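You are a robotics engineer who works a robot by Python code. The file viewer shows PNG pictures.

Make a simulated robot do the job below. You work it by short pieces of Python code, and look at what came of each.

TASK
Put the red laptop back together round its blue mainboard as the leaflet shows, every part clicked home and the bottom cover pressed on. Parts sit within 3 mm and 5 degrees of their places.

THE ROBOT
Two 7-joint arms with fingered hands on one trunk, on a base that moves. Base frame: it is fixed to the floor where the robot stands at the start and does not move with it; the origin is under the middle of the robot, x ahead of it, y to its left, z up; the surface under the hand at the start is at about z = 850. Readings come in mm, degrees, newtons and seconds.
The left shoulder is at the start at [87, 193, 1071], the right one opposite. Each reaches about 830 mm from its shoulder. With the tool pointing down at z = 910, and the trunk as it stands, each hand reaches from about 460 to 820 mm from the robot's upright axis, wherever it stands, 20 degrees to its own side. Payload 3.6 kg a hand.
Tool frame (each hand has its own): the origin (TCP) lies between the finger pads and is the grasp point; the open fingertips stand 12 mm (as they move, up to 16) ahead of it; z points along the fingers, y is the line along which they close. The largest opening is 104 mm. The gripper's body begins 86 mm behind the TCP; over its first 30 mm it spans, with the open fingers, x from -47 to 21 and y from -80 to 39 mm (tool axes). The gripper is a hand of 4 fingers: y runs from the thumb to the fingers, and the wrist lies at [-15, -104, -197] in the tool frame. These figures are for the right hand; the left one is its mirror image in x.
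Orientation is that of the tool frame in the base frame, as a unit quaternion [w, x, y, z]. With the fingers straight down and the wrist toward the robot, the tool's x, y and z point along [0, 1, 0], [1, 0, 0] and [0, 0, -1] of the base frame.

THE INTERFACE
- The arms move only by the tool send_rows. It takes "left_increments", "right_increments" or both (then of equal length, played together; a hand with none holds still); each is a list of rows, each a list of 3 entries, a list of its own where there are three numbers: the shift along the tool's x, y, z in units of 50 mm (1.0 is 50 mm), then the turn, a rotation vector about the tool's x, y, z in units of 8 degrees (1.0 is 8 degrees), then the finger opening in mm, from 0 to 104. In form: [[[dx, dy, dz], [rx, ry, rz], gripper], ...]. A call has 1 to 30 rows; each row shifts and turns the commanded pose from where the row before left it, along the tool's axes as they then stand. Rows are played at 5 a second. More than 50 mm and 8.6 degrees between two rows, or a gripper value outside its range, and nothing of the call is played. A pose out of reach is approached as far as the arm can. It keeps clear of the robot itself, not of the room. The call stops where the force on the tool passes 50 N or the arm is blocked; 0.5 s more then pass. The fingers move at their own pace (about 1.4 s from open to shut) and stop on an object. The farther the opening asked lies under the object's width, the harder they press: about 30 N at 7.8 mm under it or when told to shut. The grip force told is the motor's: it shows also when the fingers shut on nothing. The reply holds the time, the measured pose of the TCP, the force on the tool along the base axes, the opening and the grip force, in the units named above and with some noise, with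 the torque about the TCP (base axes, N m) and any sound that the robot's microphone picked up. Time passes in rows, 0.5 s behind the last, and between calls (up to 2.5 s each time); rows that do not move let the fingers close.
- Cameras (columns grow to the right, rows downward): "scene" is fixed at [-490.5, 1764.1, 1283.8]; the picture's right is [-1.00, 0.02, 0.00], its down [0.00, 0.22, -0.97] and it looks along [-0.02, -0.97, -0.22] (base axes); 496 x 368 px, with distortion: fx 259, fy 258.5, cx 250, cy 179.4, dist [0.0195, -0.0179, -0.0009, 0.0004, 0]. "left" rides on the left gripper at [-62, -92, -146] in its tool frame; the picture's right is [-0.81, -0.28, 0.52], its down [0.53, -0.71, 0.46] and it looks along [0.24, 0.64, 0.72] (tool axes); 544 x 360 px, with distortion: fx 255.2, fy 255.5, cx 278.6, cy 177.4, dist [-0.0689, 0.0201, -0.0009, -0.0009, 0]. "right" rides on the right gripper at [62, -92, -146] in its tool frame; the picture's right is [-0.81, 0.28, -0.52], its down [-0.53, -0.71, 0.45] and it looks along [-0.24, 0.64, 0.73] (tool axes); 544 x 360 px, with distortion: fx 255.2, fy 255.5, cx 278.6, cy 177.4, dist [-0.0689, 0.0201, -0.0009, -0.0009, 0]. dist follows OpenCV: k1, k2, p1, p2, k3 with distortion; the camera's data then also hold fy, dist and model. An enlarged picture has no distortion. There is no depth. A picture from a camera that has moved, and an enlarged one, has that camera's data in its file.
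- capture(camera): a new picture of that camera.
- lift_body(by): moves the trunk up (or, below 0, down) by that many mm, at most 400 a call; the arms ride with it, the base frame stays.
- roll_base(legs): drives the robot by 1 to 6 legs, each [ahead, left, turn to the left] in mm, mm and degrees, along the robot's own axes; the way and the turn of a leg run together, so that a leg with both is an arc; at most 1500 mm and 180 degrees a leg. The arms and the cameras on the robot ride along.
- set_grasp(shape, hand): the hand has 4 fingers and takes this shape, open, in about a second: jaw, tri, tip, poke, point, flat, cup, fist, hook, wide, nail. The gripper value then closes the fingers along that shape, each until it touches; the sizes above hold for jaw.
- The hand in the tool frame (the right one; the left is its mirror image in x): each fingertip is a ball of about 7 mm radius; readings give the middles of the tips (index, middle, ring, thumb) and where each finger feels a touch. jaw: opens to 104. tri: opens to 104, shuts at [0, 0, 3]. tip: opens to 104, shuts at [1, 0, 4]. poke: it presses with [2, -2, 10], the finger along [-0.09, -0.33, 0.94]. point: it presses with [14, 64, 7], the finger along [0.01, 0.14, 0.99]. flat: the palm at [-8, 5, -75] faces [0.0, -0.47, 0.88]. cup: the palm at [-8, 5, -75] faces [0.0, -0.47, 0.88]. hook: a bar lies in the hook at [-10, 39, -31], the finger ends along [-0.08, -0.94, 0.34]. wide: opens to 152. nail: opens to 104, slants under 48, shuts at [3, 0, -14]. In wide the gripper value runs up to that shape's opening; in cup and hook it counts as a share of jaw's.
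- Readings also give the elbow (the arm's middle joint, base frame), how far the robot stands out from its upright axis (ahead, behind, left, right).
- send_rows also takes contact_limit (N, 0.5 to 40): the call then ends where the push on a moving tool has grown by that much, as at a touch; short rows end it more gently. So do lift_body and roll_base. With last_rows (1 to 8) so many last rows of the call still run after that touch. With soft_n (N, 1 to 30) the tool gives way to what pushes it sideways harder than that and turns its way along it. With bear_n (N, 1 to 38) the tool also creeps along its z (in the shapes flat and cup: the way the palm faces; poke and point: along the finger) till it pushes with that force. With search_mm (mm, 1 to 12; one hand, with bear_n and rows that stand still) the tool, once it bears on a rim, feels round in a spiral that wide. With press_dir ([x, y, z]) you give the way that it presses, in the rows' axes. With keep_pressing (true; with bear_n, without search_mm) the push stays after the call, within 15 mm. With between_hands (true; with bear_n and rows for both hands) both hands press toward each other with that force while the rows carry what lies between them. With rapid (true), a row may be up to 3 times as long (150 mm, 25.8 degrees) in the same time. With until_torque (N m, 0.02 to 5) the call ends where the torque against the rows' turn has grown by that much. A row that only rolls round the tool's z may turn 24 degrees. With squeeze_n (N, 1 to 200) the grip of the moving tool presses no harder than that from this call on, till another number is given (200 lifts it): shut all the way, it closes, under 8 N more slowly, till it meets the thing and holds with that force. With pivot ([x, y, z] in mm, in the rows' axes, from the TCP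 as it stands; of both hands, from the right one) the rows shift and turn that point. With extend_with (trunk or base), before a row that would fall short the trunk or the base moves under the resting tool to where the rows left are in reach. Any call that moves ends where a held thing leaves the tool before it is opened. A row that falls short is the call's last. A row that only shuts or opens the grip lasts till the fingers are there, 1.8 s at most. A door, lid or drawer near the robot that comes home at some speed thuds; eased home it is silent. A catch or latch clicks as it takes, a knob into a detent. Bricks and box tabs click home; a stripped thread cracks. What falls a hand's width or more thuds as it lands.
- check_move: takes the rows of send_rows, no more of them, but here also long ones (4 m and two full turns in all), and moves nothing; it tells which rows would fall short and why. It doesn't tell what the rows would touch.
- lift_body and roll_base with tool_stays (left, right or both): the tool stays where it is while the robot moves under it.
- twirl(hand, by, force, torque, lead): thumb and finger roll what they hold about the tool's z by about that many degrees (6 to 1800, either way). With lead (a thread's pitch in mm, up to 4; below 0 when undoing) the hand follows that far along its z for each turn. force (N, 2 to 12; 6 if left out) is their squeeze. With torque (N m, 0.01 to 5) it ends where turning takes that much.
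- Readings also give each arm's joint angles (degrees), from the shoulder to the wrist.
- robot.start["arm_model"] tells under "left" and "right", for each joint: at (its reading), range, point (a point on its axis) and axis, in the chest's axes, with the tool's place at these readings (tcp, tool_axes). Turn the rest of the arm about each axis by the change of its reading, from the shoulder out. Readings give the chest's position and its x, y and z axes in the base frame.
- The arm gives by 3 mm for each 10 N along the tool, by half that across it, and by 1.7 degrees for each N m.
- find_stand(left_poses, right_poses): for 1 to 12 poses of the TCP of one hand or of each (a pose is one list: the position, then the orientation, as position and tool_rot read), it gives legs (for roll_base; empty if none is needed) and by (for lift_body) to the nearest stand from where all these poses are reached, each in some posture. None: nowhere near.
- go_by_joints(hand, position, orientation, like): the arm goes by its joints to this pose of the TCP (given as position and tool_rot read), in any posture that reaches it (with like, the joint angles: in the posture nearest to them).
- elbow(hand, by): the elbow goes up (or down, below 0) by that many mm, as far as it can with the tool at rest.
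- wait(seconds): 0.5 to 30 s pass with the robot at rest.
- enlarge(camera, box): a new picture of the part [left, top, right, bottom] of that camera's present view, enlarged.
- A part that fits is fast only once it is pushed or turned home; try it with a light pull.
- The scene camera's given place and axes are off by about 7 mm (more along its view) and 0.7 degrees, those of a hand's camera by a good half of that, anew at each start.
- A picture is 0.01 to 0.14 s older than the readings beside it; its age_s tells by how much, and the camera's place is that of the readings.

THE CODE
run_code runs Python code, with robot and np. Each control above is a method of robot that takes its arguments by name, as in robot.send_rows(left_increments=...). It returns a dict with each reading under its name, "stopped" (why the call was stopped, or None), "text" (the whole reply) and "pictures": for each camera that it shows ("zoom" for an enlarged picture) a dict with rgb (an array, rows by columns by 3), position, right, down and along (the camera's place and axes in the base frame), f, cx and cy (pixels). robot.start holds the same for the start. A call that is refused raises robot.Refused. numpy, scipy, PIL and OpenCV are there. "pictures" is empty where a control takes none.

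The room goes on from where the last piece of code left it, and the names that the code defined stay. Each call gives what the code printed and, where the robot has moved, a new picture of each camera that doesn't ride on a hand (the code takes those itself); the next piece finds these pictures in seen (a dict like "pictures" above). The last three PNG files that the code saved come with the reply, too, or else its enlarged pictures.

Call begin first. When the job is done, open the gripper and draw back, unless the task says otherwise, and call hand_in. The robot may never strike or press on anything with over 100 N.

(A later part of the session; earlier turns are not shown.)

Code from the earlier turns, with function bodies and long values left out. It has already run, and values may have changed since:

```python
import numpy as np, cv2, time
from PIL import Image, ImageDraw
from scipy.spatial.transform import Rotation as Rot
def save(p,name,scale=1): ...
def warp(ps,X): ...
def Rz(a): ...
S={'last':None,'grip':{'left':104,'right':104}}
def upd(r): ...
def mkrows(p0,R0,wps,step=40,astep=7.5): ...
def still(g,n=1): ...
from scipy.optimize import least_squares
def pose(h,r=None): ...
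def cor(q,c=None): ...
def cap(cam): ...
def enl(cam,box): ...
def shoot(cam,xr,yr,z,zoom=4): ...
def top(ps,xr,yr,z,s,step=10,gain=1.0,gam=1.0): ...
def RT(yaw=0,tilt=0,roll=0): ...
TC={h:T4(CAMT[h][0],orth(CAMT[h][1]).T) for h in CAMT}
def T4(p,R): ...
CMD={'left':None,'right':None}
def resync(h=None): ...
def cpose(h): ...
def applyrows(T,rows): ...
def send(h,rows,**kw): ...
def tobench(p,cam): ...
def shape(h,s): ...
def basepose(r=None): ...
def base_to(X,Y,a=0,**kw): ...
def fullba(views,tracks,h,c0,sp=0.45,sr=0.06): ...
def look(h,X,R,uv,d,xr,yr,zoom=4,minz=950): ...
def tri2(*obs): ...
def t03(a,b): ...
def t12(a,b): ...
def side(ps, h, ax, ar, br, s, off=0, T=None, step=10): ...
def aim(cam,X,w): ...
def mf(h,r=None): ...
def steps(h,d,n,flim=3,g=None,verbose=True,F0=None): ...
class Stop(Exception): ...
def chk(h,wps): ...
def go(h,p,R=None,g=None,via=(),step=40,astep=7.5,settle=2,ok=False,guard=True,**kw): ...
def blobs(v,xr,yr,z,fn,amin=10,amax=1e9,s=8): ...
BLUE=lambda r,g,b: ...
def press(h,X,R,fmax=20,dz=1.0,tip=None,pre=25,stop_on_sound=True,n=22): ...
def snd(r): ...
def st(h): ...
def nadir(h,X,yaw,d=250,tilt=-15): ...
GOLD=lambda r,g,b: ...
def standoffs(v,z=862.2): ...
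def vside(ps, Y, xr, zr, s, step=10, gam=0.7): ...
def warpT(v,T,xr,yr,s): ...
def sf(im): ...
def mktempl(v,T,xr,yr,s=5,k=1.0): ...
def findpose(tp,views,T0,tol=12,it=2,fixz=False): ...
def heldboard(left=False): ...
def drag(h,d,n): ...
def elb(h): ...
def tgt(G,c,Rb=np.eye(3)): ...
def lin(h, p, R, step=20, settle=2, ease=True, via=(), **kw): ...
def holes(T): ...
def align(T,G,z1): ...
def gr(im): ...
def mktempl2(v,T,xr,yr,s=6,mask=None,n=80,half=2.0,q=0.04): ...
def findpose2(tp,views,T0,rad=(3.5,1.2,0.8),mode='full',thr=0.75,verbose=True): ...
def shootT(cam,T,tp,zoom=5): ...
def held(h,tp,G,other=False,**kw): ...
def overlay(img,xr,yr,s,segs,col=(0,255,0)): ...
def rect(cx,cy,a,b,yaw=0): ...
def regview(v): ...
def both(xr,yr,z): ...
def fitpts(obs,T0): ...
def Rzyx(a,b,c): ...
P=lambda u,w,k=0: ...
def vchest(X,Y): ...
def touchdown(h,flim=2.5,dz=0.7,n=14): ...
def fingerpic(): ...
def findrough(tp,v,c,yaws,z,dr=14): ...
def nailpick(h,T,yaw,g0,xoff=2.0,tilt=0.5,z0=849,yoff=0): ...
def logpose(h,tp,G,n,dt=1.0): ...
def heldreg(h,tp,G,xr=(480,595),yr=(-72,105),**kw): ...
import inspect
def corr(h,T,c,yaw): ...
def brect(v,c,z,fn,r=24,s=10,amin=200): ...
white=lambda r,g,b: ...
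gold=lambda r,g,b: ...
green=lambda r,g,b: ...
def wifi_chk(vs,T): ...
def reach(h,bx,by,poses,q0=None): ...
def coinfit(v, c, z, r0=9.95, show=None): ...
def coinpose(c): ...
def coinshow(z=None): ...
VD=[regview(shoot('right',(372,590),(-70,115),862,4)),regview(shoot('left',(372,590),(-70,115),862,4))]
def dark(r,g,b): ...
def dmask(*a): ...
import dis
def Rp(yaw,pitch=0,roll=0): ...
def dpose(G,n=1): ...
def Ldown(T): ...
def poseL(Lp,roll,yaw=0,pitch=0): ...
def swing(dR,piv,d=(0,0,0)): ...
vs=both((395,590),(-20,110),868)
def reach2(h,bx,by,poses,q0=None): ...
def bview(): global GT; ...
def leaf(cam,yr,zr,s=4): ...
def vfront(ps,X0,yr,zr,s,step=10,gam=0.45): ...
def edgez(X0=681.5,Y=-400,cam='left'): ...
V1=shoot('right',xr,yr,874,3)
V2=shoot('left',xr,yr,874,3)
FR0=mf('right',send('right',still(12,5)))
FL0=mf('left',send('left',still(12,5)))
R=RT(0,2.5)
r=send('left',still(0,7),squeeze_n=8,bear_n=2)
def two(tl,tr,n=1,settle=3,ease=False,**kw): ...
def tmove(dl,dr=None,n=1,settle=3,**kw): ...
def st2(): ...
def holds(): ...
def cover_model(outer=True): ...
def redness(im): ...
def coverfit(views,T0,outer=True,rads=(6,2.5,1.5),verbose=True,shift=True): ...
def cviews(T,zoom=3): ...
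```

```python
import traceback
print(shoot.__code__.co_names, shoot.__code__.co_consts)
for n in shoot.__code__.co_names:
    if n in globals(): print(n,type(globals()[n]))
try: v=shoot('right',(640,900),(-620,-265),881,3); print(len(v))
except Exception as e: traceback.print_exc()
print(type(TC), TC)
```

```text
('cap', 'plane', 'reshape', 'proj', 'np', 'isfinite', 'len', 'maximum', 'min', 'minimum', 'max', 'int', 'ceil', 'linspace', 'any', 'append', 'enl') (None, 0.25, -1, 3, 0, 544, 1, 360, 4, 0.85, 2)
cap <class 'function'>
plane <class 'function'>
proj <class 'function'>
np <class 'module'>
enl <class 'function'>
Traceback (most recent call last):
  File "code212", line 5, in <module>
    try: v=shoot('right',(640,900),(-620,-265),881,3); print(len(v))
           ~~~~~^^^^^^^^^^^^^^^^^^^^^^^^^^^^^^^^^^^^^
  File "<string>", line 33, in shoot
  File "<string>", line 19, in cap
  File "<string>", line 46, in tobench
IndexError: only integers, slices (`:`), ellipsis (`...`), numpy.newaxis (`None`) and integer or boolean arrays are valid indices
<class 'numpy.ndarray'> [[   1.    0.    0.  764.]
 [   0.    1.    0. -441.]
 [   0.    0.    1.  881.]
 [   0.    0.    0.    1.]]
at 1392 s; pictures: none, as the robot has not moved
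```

```python
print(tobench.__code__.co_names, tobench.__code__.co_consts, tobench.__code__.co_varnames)
dis.dis(tobench)
users=[n for n,f in globals().items() if callable(f) and hasattr(f,'__code__') and 'TC' in f.__code__.co_names]; print(users)
print(V1[0].keys())
```

```text
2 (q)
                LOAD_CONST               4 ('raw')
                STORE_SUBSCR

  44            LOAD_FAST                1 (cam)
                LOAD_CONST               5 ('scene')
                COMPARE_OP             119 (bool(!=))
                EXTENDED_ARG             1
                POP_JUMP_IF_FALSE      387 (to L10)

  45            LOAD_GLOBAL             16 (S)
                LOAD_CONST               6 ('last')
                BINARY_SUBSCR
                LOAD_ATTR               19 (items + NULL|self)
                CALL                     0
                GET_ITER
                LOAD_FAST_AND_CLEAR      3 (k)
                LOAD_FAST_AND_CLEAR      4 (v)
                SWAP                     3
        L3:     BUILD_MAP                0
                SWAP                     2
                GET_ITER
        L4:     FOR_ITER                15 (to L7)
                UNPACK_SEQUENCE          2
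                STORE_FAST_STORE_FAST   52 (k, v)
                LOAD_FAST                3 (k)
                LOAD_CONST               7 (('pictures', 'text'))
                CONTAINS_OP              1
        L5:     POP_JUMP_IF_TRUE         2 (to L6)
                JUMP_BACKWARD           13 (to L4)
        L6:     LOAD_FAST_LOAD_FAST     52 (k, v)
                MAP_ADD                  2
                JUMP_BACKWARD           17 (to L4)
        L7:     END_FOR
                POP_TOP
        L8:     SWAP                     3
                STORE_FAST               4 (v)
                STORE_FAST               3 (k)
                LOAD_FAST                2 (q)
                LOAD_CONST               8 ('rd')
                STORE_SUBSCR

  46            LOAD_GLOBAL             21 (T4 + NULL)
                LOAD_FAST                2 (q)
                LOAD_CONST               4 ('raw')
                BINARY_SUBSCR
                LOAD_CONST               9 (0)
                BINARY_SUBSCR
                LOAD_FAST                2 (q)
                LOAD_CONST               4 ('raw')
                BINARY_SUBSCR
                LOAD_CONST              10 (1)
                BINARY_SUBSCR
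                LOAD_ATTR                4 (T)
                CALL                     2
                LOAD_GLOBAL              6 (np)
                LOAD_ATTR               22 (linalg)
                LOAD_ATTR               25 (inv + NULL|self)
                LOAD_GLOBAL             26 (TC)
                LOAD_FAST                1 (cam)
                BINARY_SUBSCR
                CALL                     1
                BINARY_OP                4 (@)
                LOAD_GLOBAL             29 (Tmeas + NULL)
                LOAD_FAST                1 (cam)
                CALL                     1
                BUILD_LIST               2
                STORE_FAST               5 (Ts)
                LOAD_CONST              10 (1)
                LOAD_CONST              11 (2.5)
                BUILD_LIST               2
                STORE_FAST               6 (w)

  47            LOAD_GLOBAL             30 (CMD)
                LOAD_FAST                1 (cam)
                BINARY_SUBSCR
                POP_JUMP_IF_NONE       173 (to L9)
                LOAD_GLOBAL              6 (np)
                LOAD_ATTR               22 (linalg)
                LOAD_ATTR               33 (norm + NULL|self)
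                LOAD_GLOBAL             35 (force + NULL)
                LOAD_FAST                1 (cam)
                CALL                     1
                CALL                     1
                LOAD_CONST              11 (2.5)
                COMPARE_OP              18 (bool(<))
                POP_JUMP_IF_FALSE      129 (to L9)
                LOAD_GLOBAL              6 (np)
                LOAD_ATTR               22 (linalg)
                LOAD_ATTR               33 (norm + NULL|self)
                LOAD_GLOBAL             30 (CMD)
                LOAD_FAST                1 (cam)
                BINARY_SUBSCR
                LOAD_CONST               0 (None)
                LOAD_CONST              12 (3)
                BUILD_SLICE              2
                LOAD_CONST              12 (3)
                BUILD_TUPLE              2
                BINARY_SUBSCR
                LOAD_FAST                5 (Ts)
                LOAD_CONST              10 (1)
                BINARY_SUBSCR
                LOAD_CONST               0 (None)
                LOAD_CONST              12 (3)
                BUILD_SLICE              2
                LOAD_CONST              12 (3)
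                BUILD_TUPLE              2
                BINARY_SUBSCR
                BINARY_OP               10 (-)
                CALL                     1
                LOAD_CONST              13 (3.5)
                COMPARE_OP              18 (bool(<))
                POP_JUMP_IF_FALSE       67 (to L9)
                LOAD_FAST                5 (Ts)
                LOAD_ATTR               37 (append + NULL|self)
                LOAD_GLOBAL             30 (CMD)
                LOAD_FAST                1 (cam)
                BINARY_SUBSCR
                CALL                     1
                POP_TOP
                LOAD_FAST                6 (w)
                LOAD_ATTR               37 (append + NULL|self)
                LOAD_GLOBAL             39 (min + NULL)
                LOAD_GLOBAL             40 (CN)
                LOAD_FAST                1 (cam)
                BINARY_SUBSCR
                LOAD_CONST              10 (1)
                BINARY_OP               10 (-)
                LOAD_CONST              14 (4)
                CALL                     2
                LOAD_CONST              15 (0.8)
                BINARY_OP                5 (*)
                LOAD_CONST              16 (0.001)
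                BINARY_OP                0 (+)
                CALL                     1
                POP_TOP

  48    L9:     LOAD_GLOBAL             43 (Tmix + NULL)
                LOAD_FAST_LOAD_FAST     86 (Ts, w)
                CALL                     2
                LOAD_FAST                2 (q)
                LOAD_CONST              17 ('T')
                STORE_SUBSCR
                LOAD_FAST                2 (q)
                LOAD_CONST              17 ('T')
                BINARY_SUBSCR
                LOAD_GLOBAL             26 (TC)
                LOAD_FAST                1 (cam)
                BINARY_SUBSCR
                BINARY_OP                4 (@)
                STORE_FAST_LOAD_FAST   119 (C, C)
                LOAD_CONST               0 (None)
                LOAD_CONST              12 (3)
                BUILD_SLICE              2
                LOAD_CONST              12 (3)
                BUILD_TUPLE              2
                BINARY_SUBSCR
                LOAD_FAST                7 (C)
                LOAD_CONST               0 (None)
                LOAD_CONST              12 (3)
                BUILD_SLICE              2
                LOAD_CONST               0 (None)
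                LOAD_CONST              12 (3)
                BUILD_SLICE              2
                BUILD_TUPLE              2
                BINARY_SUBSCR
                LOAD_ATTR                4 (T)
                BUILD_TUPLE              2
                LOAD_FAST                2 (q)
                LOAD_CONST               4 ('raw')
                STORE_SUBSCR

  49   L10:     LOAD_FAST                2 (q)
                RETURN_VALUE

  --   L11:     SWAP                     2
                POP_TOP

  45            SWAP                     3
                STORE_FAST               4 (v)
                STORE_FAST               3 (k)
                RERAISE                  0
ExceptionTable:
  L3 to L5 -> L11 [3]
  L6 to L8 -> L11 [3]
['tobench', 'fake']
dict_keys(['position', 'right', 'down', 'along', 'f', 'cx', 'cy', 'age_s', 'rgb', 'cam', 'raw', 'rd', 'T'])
at 1392 s; pictures: none, as the robot has not moved
```

```python
TC={}
for q in (V1[0],V2[0]):
    TC[q['cam']]=np.linalg.inv(q['T'])@T4(q['raw'][0],q['raw'][1].T)
print({k:v[:3].round(2).tolist() for k,v in TC.items()})
# guard against further name clashes
used=set()
for n,f in list(globals().items()):
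    if callable(f) and hasattr(f,'__code__') and f.__code__.co_filename.startswith(('<string','code')): used|={x for x in f.__code__.co_names if x in globals() and not callable(globals()[x])}
print(sorted(used))
TCv=T4([764,-441,881],np.eye(3)); vs=cviews(TCv)
TCv=coverfit(vs,TCv); coverfit([vs[0]],TCv); coverfit([vs[1]],TCv); TCv=coverfit(vs,TCv)
tg_,K_,res_=coverfit.dbg
for t_ in sorted(set(tg_)):
    print(t_,[(int(((tg_==t_)&(K_==k)).sum()),np.median(res_[(tg_==t_)&(K_==k)]).round(2) if ((tg_==t_)&(K_==k)).any() else None) for k in (0,1)])
Image.fromarray(top(vs[1],(640,900),(-620,-265),TCv[2,3],3,20,gam=0.6)).save('a.png')
```

```text
{'right': [[-0.81, -0.53, -0.24, 62.0], [0.27, -0.71, 0.64, -92.0], [-0.52, 0.45, 0.73, -146.0]], 'left': [[-0.81, 0.53, 0.24, -62.0], [-0.27, -0.71, 0.64, -92.0], [0.52, 0.45, 0.73, -146.0]]}
['AM', 'CAL', 'CAMT', 'CMD', 'CN', 'FL0', 'FR0', 'GB', 'GC', 'GT', 'H1', 'H2', 'Image', 'ImageDraw', 'JR', 'P1', 'P2', 'PV', 'RB', 'RDOWN', 'S', 'SB', 'SC', 'STAND', 'SW', 'T', 'TB', 'TBW', 'TBt', 'TC', 'TDr', 'T_', 'calR', 'cv2', 'np', 'pt', 'robot', 'sg', 'tr2', 'x']
  cover n [51, 49] med 0.13 pos [ 762.31 -440.09  882.62] ypr [-0.2   0.82  0.86] camshift [-0.7 -0.6  0. ]
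  cover n [57] med 0.21 pos [ 762.51 -448.53  885.28] ypr [2.89 1.85 4.14] camshift [0. 0. 0.]
  cover n [90] med 0.2 pos [ 763.51 -439.93  882.  ] ypr [-0.34 -0.61  0.61] camshift [0. 0. 0.]
  cover n [63, 51] med 0.16 pos [ 763.21 -440.35  881.37] ypr [-0.26  0.43  0.76] camshift [-0.8 -0.4  0.6]
far [(16, np.float64(-0.04)), (0, None)]
fe [(3, np.float64(0.17)), (3, np.float64(0.12))]
ff [(17, np.float64(0.63)), (14, np.float64(0.59))]
fn [(15, np.float64(-0.21)), (16, np.float64(-0.1))]
near [(0, None), (12, np.float64(-0.05))]
right [(3, np.float64(-0.12)), (0, None)]
v [(9, np.float64(-0.05)), (6, np.float64(-0.05))]
at 1392 s; pictures: a.png
```

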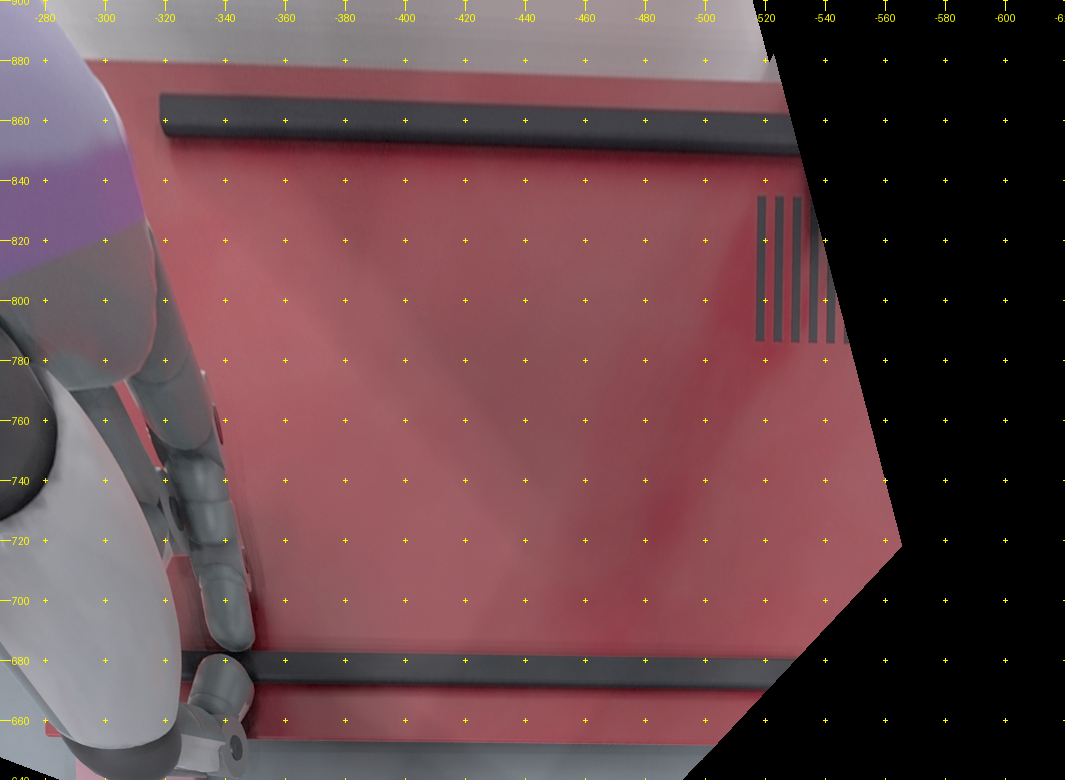

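```python
def ccheck(outer=True,rads=(5,2.5,1.5)):
    global GCv
    T0=CMD['left']@GCv; c=T0[:3,3]; v=shoot('left',(c[0]-120,c[0]+120),(c[1]-170,c[1]+170),c[2],3)
    T=coverfit([v],T0,outer,rads); GCv=np.linalg.inv(CMD['left'])@T; st2(); return T
TCv=coverfit([vs[1]],T4([763.5,-440,882],Rzyx(-0.34,-0.6,0.6))); GCv=np.linalg.inv(CMD['left'])@TCv
upd(robot.wait(seconds=3)); TCv=ccheck()
tmove([-1,0,11],[-1,0,11.5],n=8,ease=True); TCv=ccheck()
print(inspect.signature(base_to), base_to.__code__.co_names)
if holds():
    b,a=basepose(); r=base_to(b[0]-60,b[1]); print(r['stopped'],r['time']); TCv=ccheck()
```

```text
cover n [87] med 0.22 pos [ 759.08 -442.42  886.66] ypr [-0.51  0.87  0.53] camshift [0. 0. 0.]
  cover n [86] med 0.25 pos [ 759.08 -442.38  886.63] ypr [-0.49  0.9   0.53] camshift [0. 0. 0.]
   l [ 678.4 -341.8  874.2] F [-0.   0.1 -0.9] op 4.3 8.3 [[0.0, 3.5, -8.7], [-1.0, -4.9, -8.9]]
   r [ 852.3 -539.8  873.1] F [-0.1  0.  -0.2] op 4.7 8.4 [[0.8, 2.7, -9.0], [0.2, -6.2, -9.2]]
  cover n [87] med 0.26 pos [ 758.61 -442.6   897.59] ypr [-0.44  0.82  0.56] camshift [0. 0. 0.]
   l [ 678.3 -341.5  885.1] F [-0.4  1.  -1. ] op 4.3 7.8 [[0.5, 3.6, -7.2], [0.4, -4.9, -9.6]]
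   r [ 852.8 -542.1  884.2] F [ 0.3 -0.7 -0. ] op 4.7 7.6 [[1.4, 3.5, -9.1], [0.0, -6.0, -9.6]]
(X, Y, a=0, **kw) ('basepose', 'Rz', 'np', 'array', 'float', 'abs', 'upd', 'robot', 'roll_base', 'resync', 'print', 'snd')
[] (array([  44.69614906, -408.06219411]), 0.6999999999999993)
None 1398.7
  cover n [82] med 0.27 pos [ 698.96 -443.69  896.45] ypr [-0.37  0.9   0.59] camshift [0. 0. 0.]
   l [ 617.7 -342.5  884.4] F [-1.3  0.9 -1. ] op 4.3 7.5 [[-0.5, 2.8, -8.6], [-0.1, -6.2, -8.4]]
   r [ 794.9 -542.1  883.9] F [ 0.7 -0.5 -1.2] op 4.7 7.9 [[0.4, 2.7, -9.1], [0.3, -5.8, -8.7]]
at 1399 s; pictures: scene, 4280_zoom.png, 4281_zoom.png, 4282_zoom.png
```

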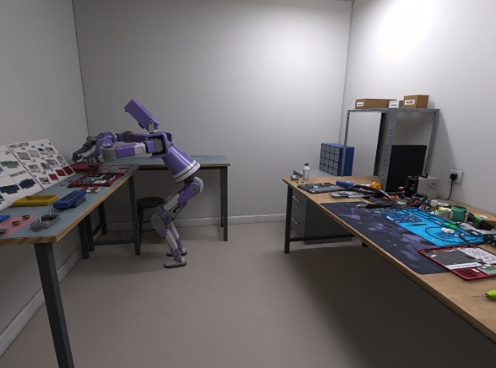

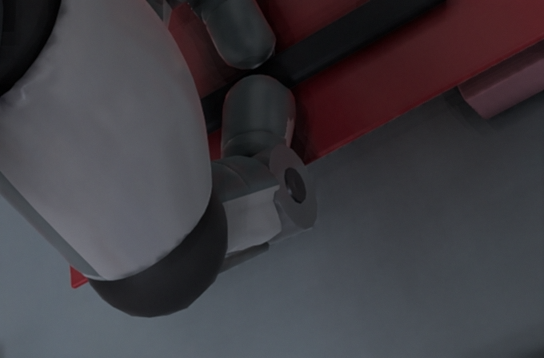

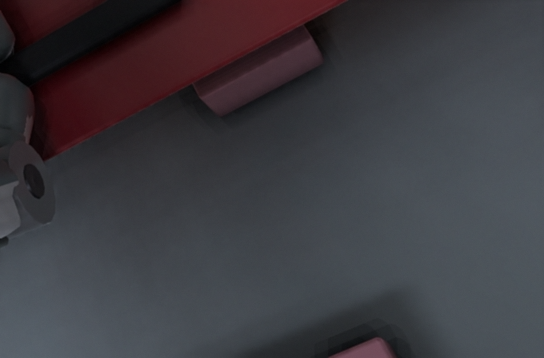

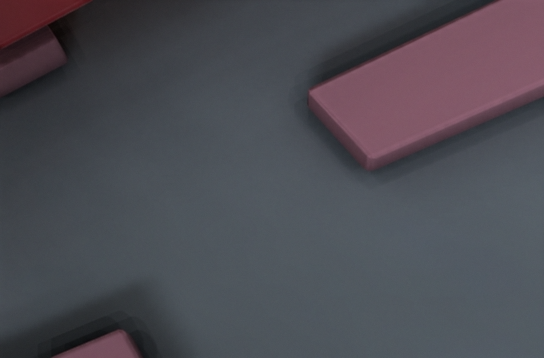

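```python
b,a=basepose(); r=base_to(-100,b[1]); print(r['stopped'],r['time']); TCv=ccheck()
if holds() and not r['stopped']:
    r=base_to(-170,-220); print(r['stopped'],r['time']); TCv=ccheck(False)
if holds() and not r['stopped']:
    r=base_to(-175,-14); print(r['stopped'],r['time']); TCv=ccheck(False)
print(elb('left').round(),elb('right').round())
save(cap('left'),'a.png',2); save(cap('right'),'b.png',2); save(enl('scene',[30,110,200,240]),'c.png',2)
```

```text
[] (array([-100.18038045, -409.01676173]), 0.29999999999999893)
None 1400.5
  cover n [83] med 0.27 pos [ 553.65 -443.12  897.19] ypr [-0.32  1.45 -0.01] camshift [0. 0. 0.]
   l [ 472.4 -342.   884.8] F [-0.6  0.7 -1.2] op 3.1 8.1 [[-1.3, 2.7, -8.5], [-0.3, -6.1, -8.6]]
   r [ 648.5 -540.3  883.9] F [ 0.2 -0.7  0.1] op 4.6 7.7 [[0.2, 3.0, -8.3], [0.3, -5.5, -8.2]]
[] (array([-171.17675534, -217.84287556]), 0.5999999999999996)
None 1402.9
  cover n [68] med 0.26 pos [ 483.58 -254.03  897.06] ypr [0.04 1.4  0.19] camshift [0. 0. 0.]
   l [ 402.9 -152.3  885.6] F [-0.9  0.3 -1.3] op 3.2 7.9 [[-1.6, 3.6, -8.1], [0.1, -6.3, -7.5]]
   r [ 580.1 -350.5  884.4] F [-0.  -0.9 -0.3] op 4.6 7.6 [[0.8, 2.6, -8.7], [0.1, -6.3, -8.1]]
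[] (array([-164.58025793,  -16.32509416]), 0.5999999999999996)
None 1405.5
  cover n [69] med 0.27 pos [480.17 -49.97 897.1 ] ypr [-0.04  0.85  0.74] camshift [0. 0. 0.]
   l [399.9  51.1 885.2] F [ 0.   0.3 -0.6] op 3.3 8.2 [[0.7, 3.8, -8.5], [0.0, -5.2, -7.6]]
   r [ 575.9 -149.   884.3] F [-0.6  0.6 -0.1] op 4.6 8.1 [[1.1, 2.6, -8.4], [-0.1, -5.3, -9.5]]
[ 181.  334. 1034.] [ 211. -312. 1097.]
at 1405 s; pictures: scene, a.png, b.png, c.png
```

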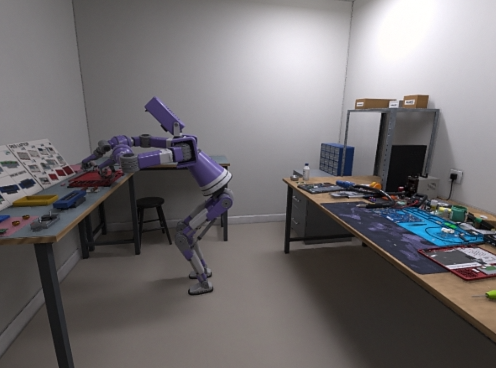

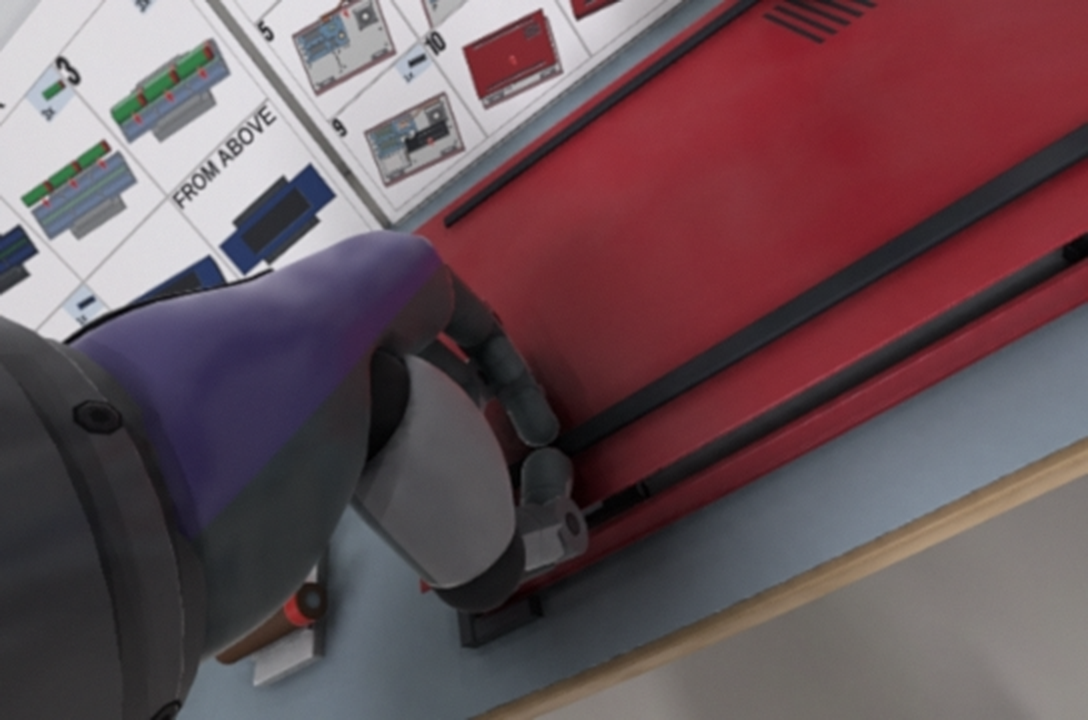

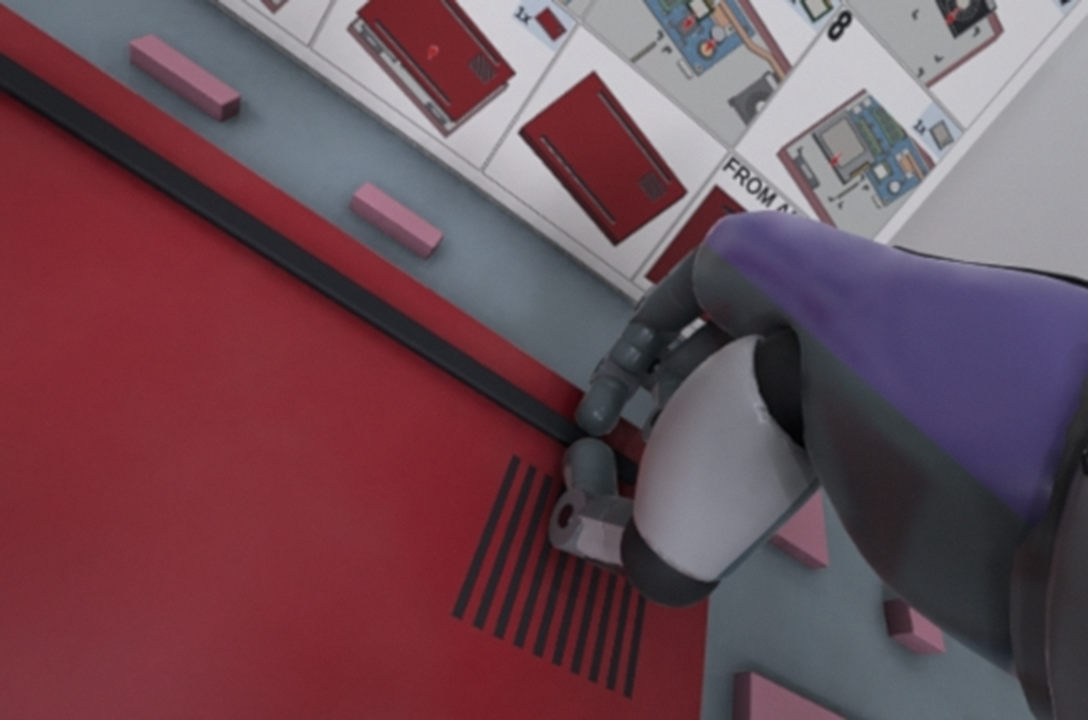

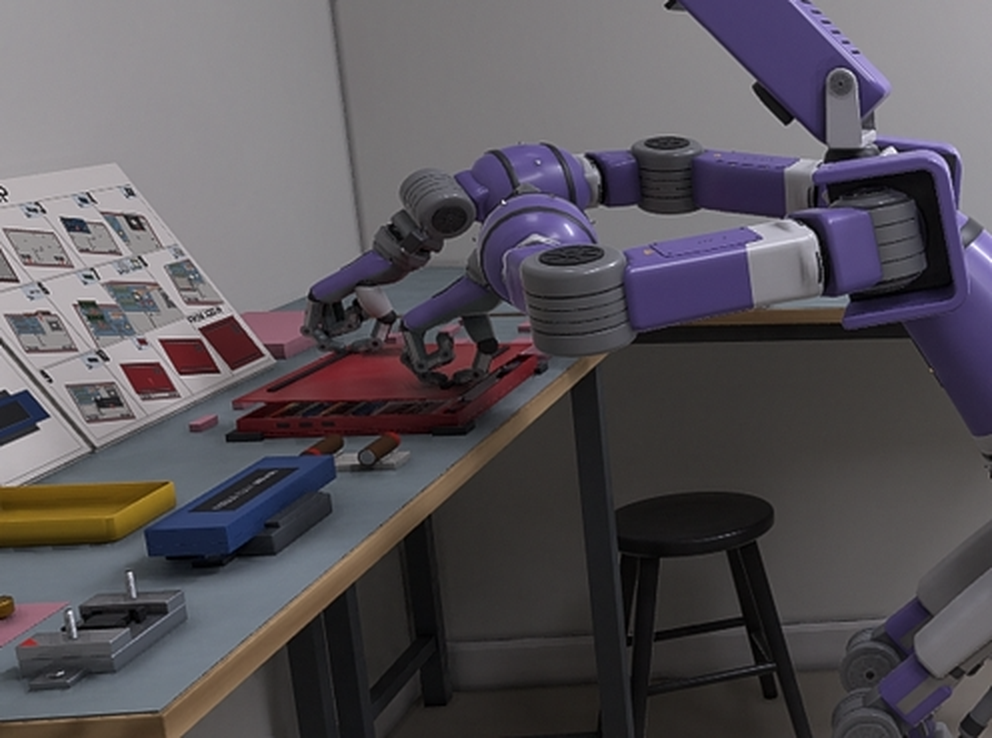

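```python
tmove([-3.0,3.0,-9],[-3.0,3.0,-8.5],n=7,ease=True,settle=4); st2()
def calign():
    vl=shoot('left',(355,400),(-120,130),875,6)
    vl=[aim('left',[373,112,876],60)]+vl
    vr=shoot('right',(520,610),(-225,20),875,4)
    return vl,vr
vl,vr=calign()
print(cor(vl[0])['position'].round(1),cor(vr[0])['position'].round(1))
a=vfront(vl,373,(-10,130),(845,895),10,5,gam=0.55); b=vfront(vl,373,(-130,10),(845,895),10,5,gam=0.55)
Image.fromarray(np.vstack([a,b])).save('a.png')
p=aim('left',[373,108,874],70); Image.fromarray((255*(p['rgb']/255.)**0.55).astype(np.uint8)).resize((1088,720)).save('b.png')
Image.fromarray(top(vr,(500,610),(-225,20),883,5.5,10,gam=0.6)).save('c.png')
```

```text
l [396.2  54.4 875.4] F [ 0.2 -0.4 -1. ] op 3.3 8.2 [[0.0, 2.8, -8.1], [0.2, -5.8, -8.3]]
   r [ 573.1 -143.6  875.2] F [-0.2  0.1 -0.5] op 4.1 8.2 [[0.2, 2.7, -9.3], [-0.2, -7.0, -8.5]]
[ 299.   -10.4 1021.1] [ 473.7  -78.8 1009. ]
at 1408 s; pictures: scene, a.png, b.png, c.png
```

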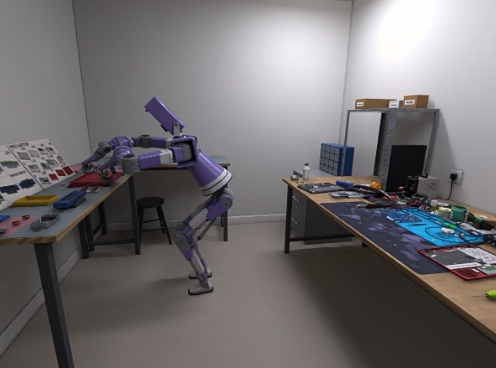

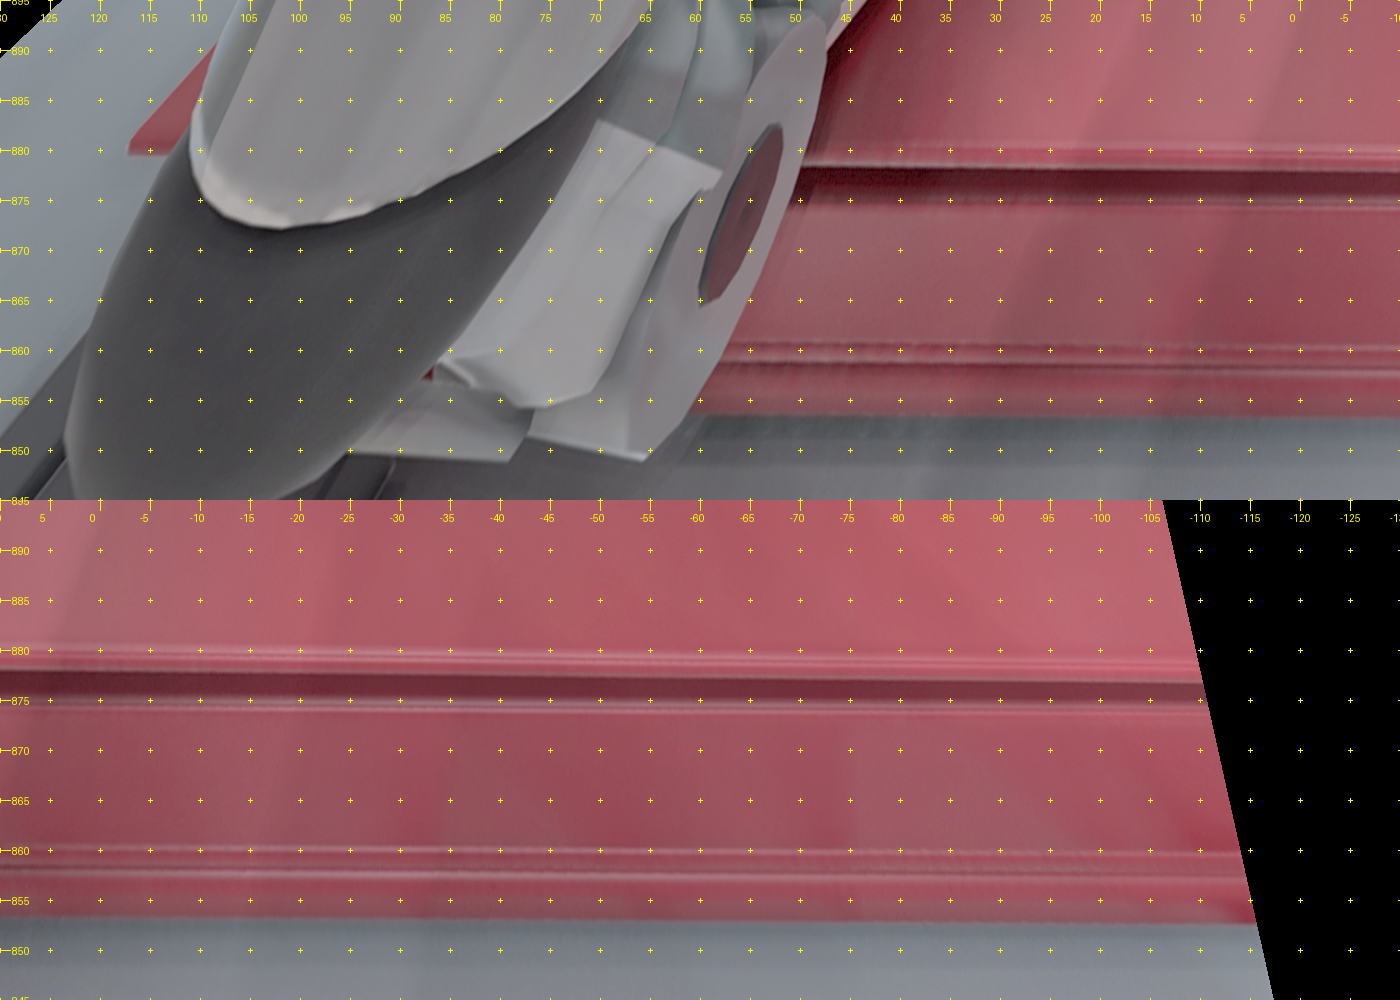

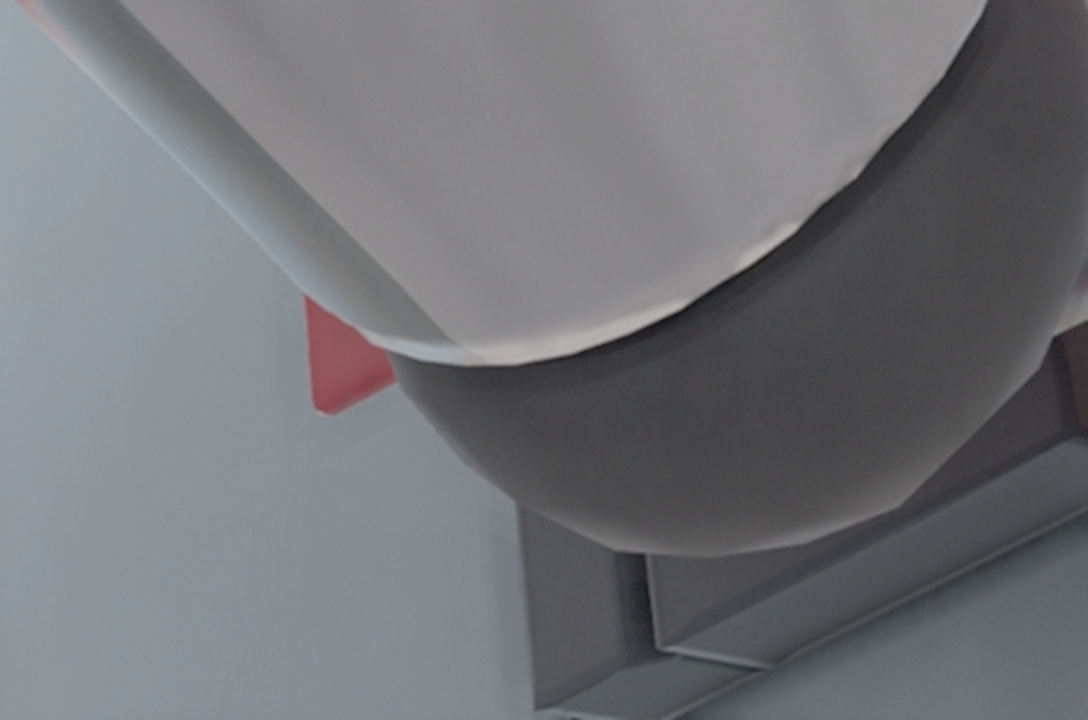

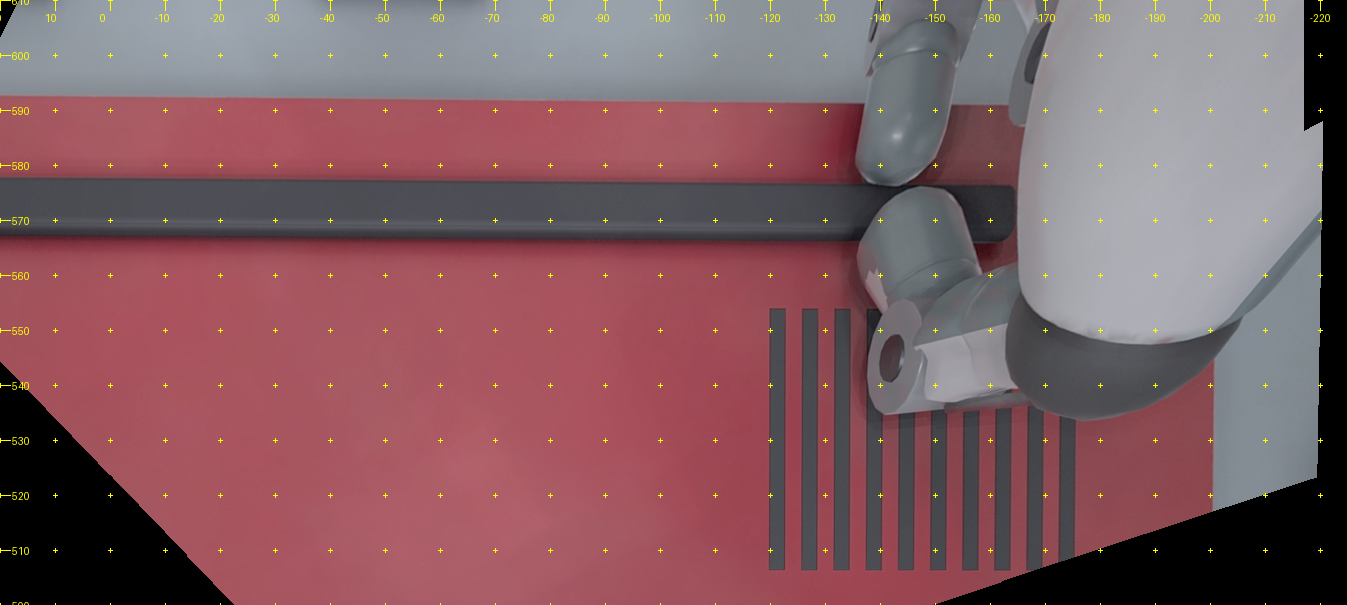

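```python
xr_,yr_=(350,400),(75,130)
ims=[top(v_,xr_,yr_,z_,10,5,gam=0.55) for v_,z_ in ((VD[1],858),(VD[1],873),(vl,858))]
Image.fromarray(np.hstack(ims)).save('a.png')
print(cor(VD[1][0])['position'].round(1))
```

```text
[ 352.6  252.6 1105.1]
at 1408 s; pictures: a.png
```

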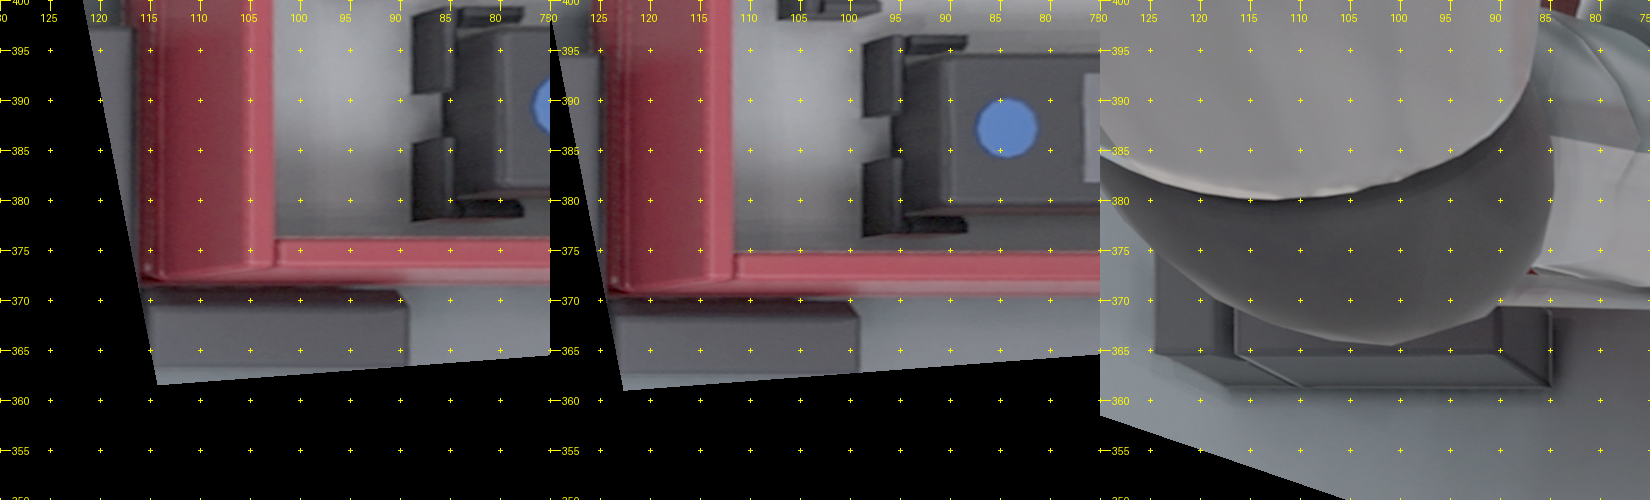

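```python
tmove([1.4,-2.3,-1.5],n=3); st2()
for i in range(8):
    tmove([0,0,-1.0]); print(i,cpose('left')[0].round(1),cpose('right')[0].round(1)); st2()
    Fl,Fr=mf('left')-FL0,mf('right')-FR0
    if Fl[2]+Fr[2]>0.8 or max(np.linalg.norm(Fl),np.linalg.norm(Fr))>2.5 or not holds(): break
vl,vr=calign()
a=vfront(vl,374,(-10,130),(845,895),10,5,gam=0.55); b=vfront(vl,374,(-130,10),(845,895),10,5,gam=0.55)
Image.fromarray(np.vstack([a,b])).save('a.png')
Image.fromarray(top(vr,(500,610),(-225,20),875,5.5,10,gam=0.6)).save('c.png')
save(enl('scene',[55,165,135,200]),'b.png',2)
```

```text
l [398.1  53.1 874.1] F [-0.2  0.5 -1.2] op 3.4 8.3 [[0.1, 2.6, -7.8], [-0.9, -5.2, -7.9]]
   r [ 574.2 -146.8  873.5] F [ 0.1 -0.4 -0.5] op 4.1 8.2 [[1.1, 3.2, -7.9], [0.7, -6.8, -9.8]]
0 [398.4  51.9 873.3] [ 574.3 -148.   872.8]
   l [398.1  53.1 873.7] F [-0.1  0.1 -1.2] op 3.4 8.1 [[0.7, 2.9, -8.9], [-0.3, -6.2, -7.8]]
   r [ 574.2 -147.1  873. ] F [-0.2  0.1 -0.1] op 4.1 7.6 [[0.2, 3.3, -8.3], [-0.1, -5.5, -8.6]]
1 [398.4  51.9 872.3] [ 574.3 -148.   871.8]
   l [398.5  52.6 872.9] F [ 0.2 -0.  -1. ] op 3.9 8.0 [[-1.0, 2.7, -7.9], [-0.1, -5.8, -8.1]]
   r [ 574.4 -147.2  872.7] F [-0.2 -0.2 -0.3] op 4.1 8.2 [[-0.3, 3.1, -8.8], [-0.1, -6.7, -9.2]]
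2 [398.4  51.9 871.3] [ 574.3 -148.   870.8]
   l [398.6  52.6 872.5] F [-0.1 -0.1 -0.8] op 4.1 8.0 [[-1.5, 2.7, -7.5], [0.2, -6.2, -8.0]]
   r [ 573.4 -147.4  871.5] F [-0.6  0.4 -0.1] op 4.1 7.8 [[0.0, 2.7, -7.8], [-0.1, -6.5, -7.8]]
3 [398.4  51.9 870.3] [ 574.3 -148.   869.8]
   l [398.6  52.9 870.1] F [ 0.1  0.1 -1.2] op 4.1 8.1 [[-2.0, 3.1, -8.0], [-0.1, -6.7, -7.4]]
   r [ 573.7 -147.2  870.9] F [-0.5 -0.3  0.5] op 4.1 8.5 [[0.4, 3.6, -8.7], [0.2, -6.4, -8.6]]
4 [398.4  51.9 869.3] [ 574.3 -148.   868.8]
   l [398.8  52.6 869.6] F [-0.1 -0.5 -0.9] op 4.3 8.5 [[0.3, 2.9, -7.5], [1.5, -5.9, -8.6]]
   r [ 573.  -147.9  870. ] F [0.2 0.8 2. ] op 4.5 7.7 [[-0.3, 2.9, -8.7], [-1.3, -5.8, -7.5]]
at 1414 s; pictures: scene, a.png, c.png, b.png
```

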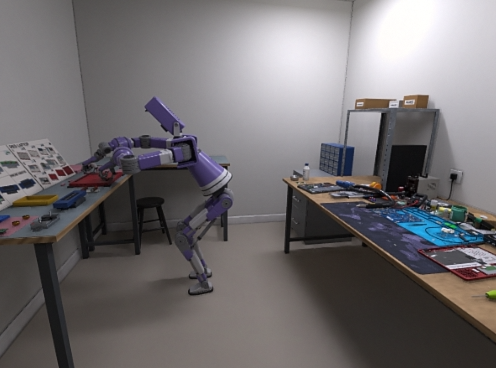

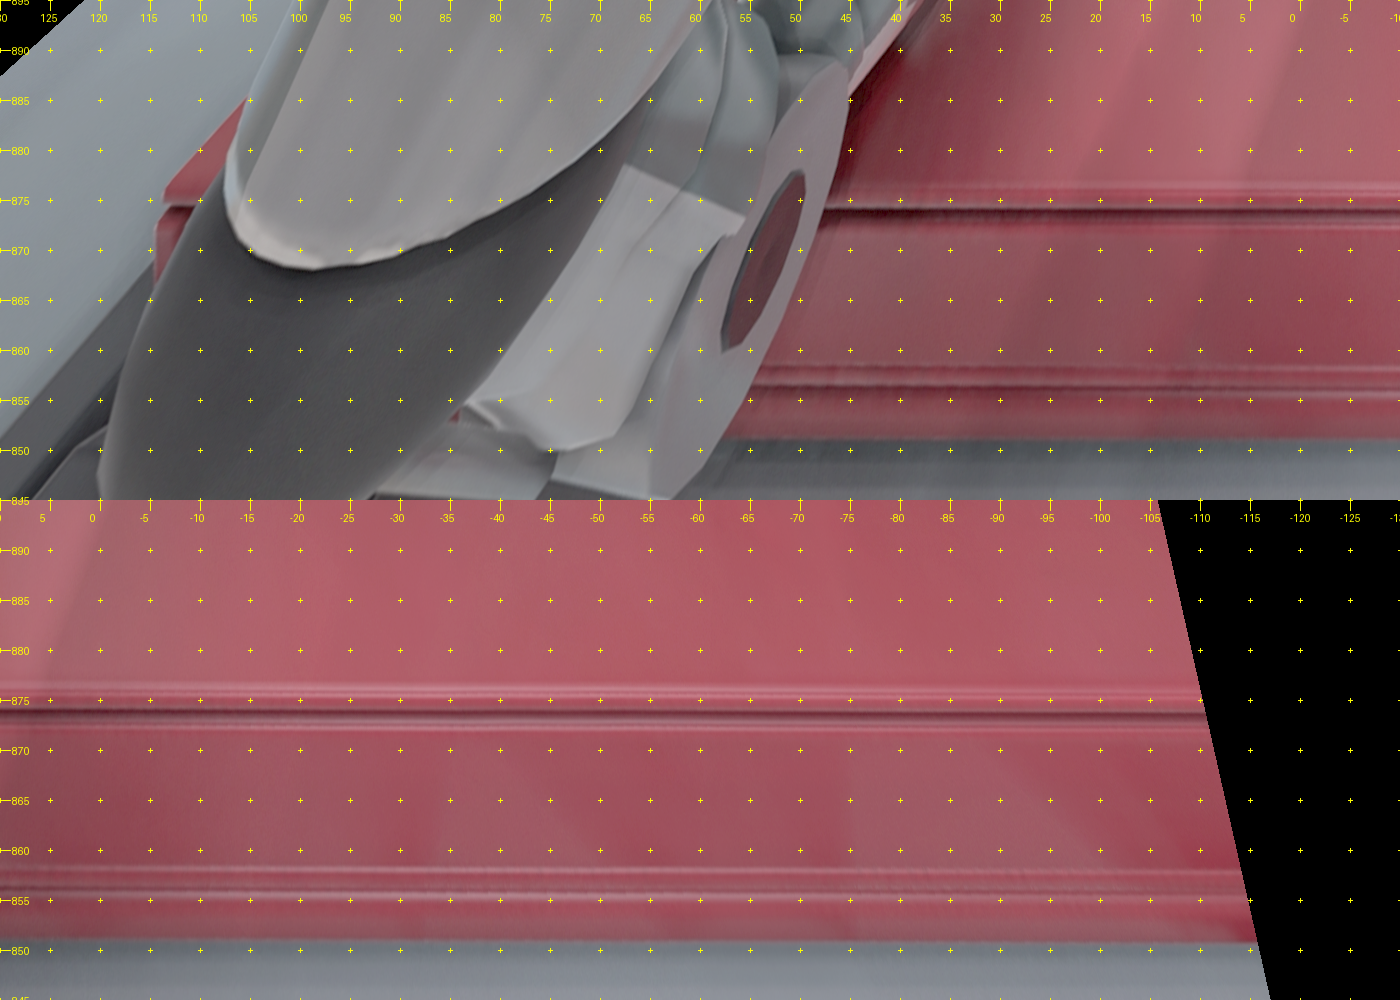

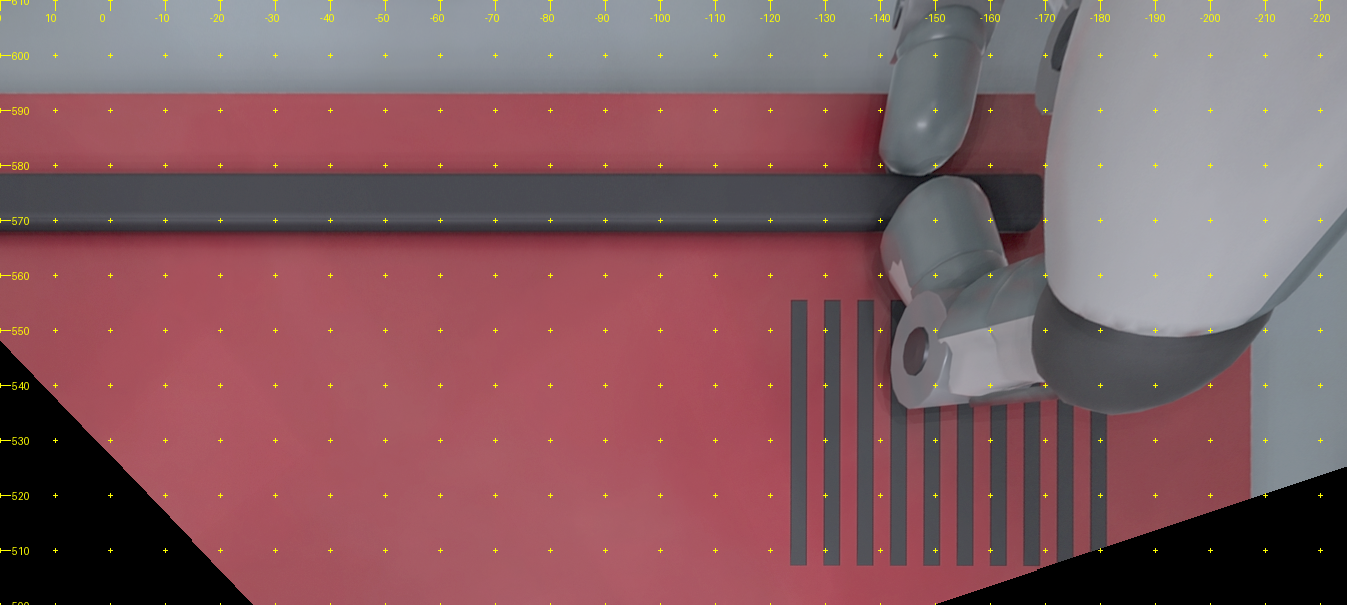

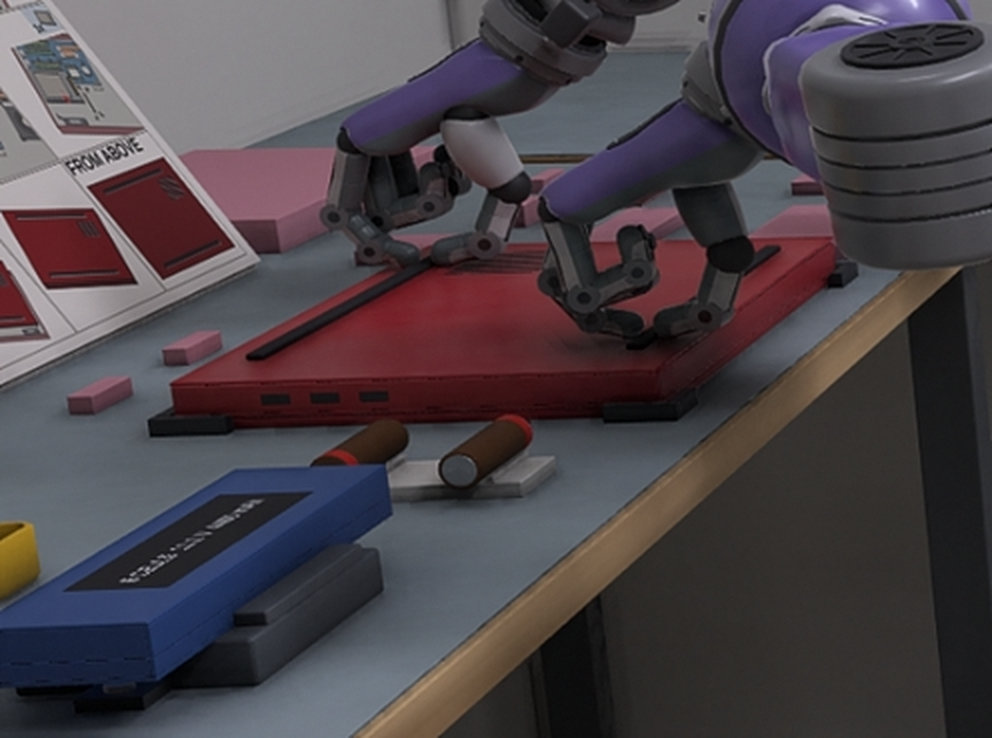

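```python
tmove([0,0.7,0],[0,0.7,0.5]); st2()
for i in range(4):
    Fl,Fr=mf('left')-FL0,mf('right')-FR0
    dl=-0.7 if Fl[2]<1.0 else 0; dr=-0.7 if Fr[2]<1.5 else 0
    if dl==0 and dr==0: break
    tmove([0,0,dl],[0,0,dr]); print(i,cpose('left')[0].round(1),cpose('right')[0].round(1)); st2()
vl,vr=calign()
a=vfront(vl,374,(-10,130),(845,895),10,5,gam=0.55); b=vfront(vl,374,(-130,10),(845,895),10,5,gam=0.55)
Image.fromarray(np.vstack([a,b])).save('a.png')
Image.fromarray(top(vr,(500,610),(-225,20),875,5.5,10,gam=0.6)).save('c.png')
```

```text
l [398.   52.8 870. ] F [ 0.5  0.1 -1.2] op 4.3 7.7 [[-0.3, 3.6, -7.9], [0.8, -5.6, -8.1]]
   r [ 573.4 -145.5  869.3] F [-0.3 -0.5  1. ] op 4.5 7.9 [[-0.7, 2.7, -7.9], [-1.0, -7.0, -7.7]]
0 [398.4  52.6 868.6] [ 574.3 -147.3  868.6]
   l [397.9  52.8 869.9] F [ 0.1  0.1 -0.8] op 4.3 7.8 [[-0.7, 3.6, -7.8], [1.1, -5.8, -7.5]]
   r [ 573.4 -145.4  869.2] F [ 0.1 -1.   2.2] op 4.5 8.4 [[0.0, 3.2, -8.2], [-0.7, -6.7, -8.1]]
1 [398.4  52.6 867.9] [ 574.3 -147.3  868.6]
   l [397.8  52.8 869.6] F [0.3 0.1 1.6] op 4.4 8.1 [[0.0, 3.0, -7.6], [1.2, -6.0, -8.3]]
   r [ 573.3 -145.5  869.3] F [ 0.2 -0.3  2.9] op 4.3 8.3 [[0.4, 2.8, -8.4], [0.0, -5.4, -7.8]]
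at 1416 s; pictures: scene, a.png, c.png
```

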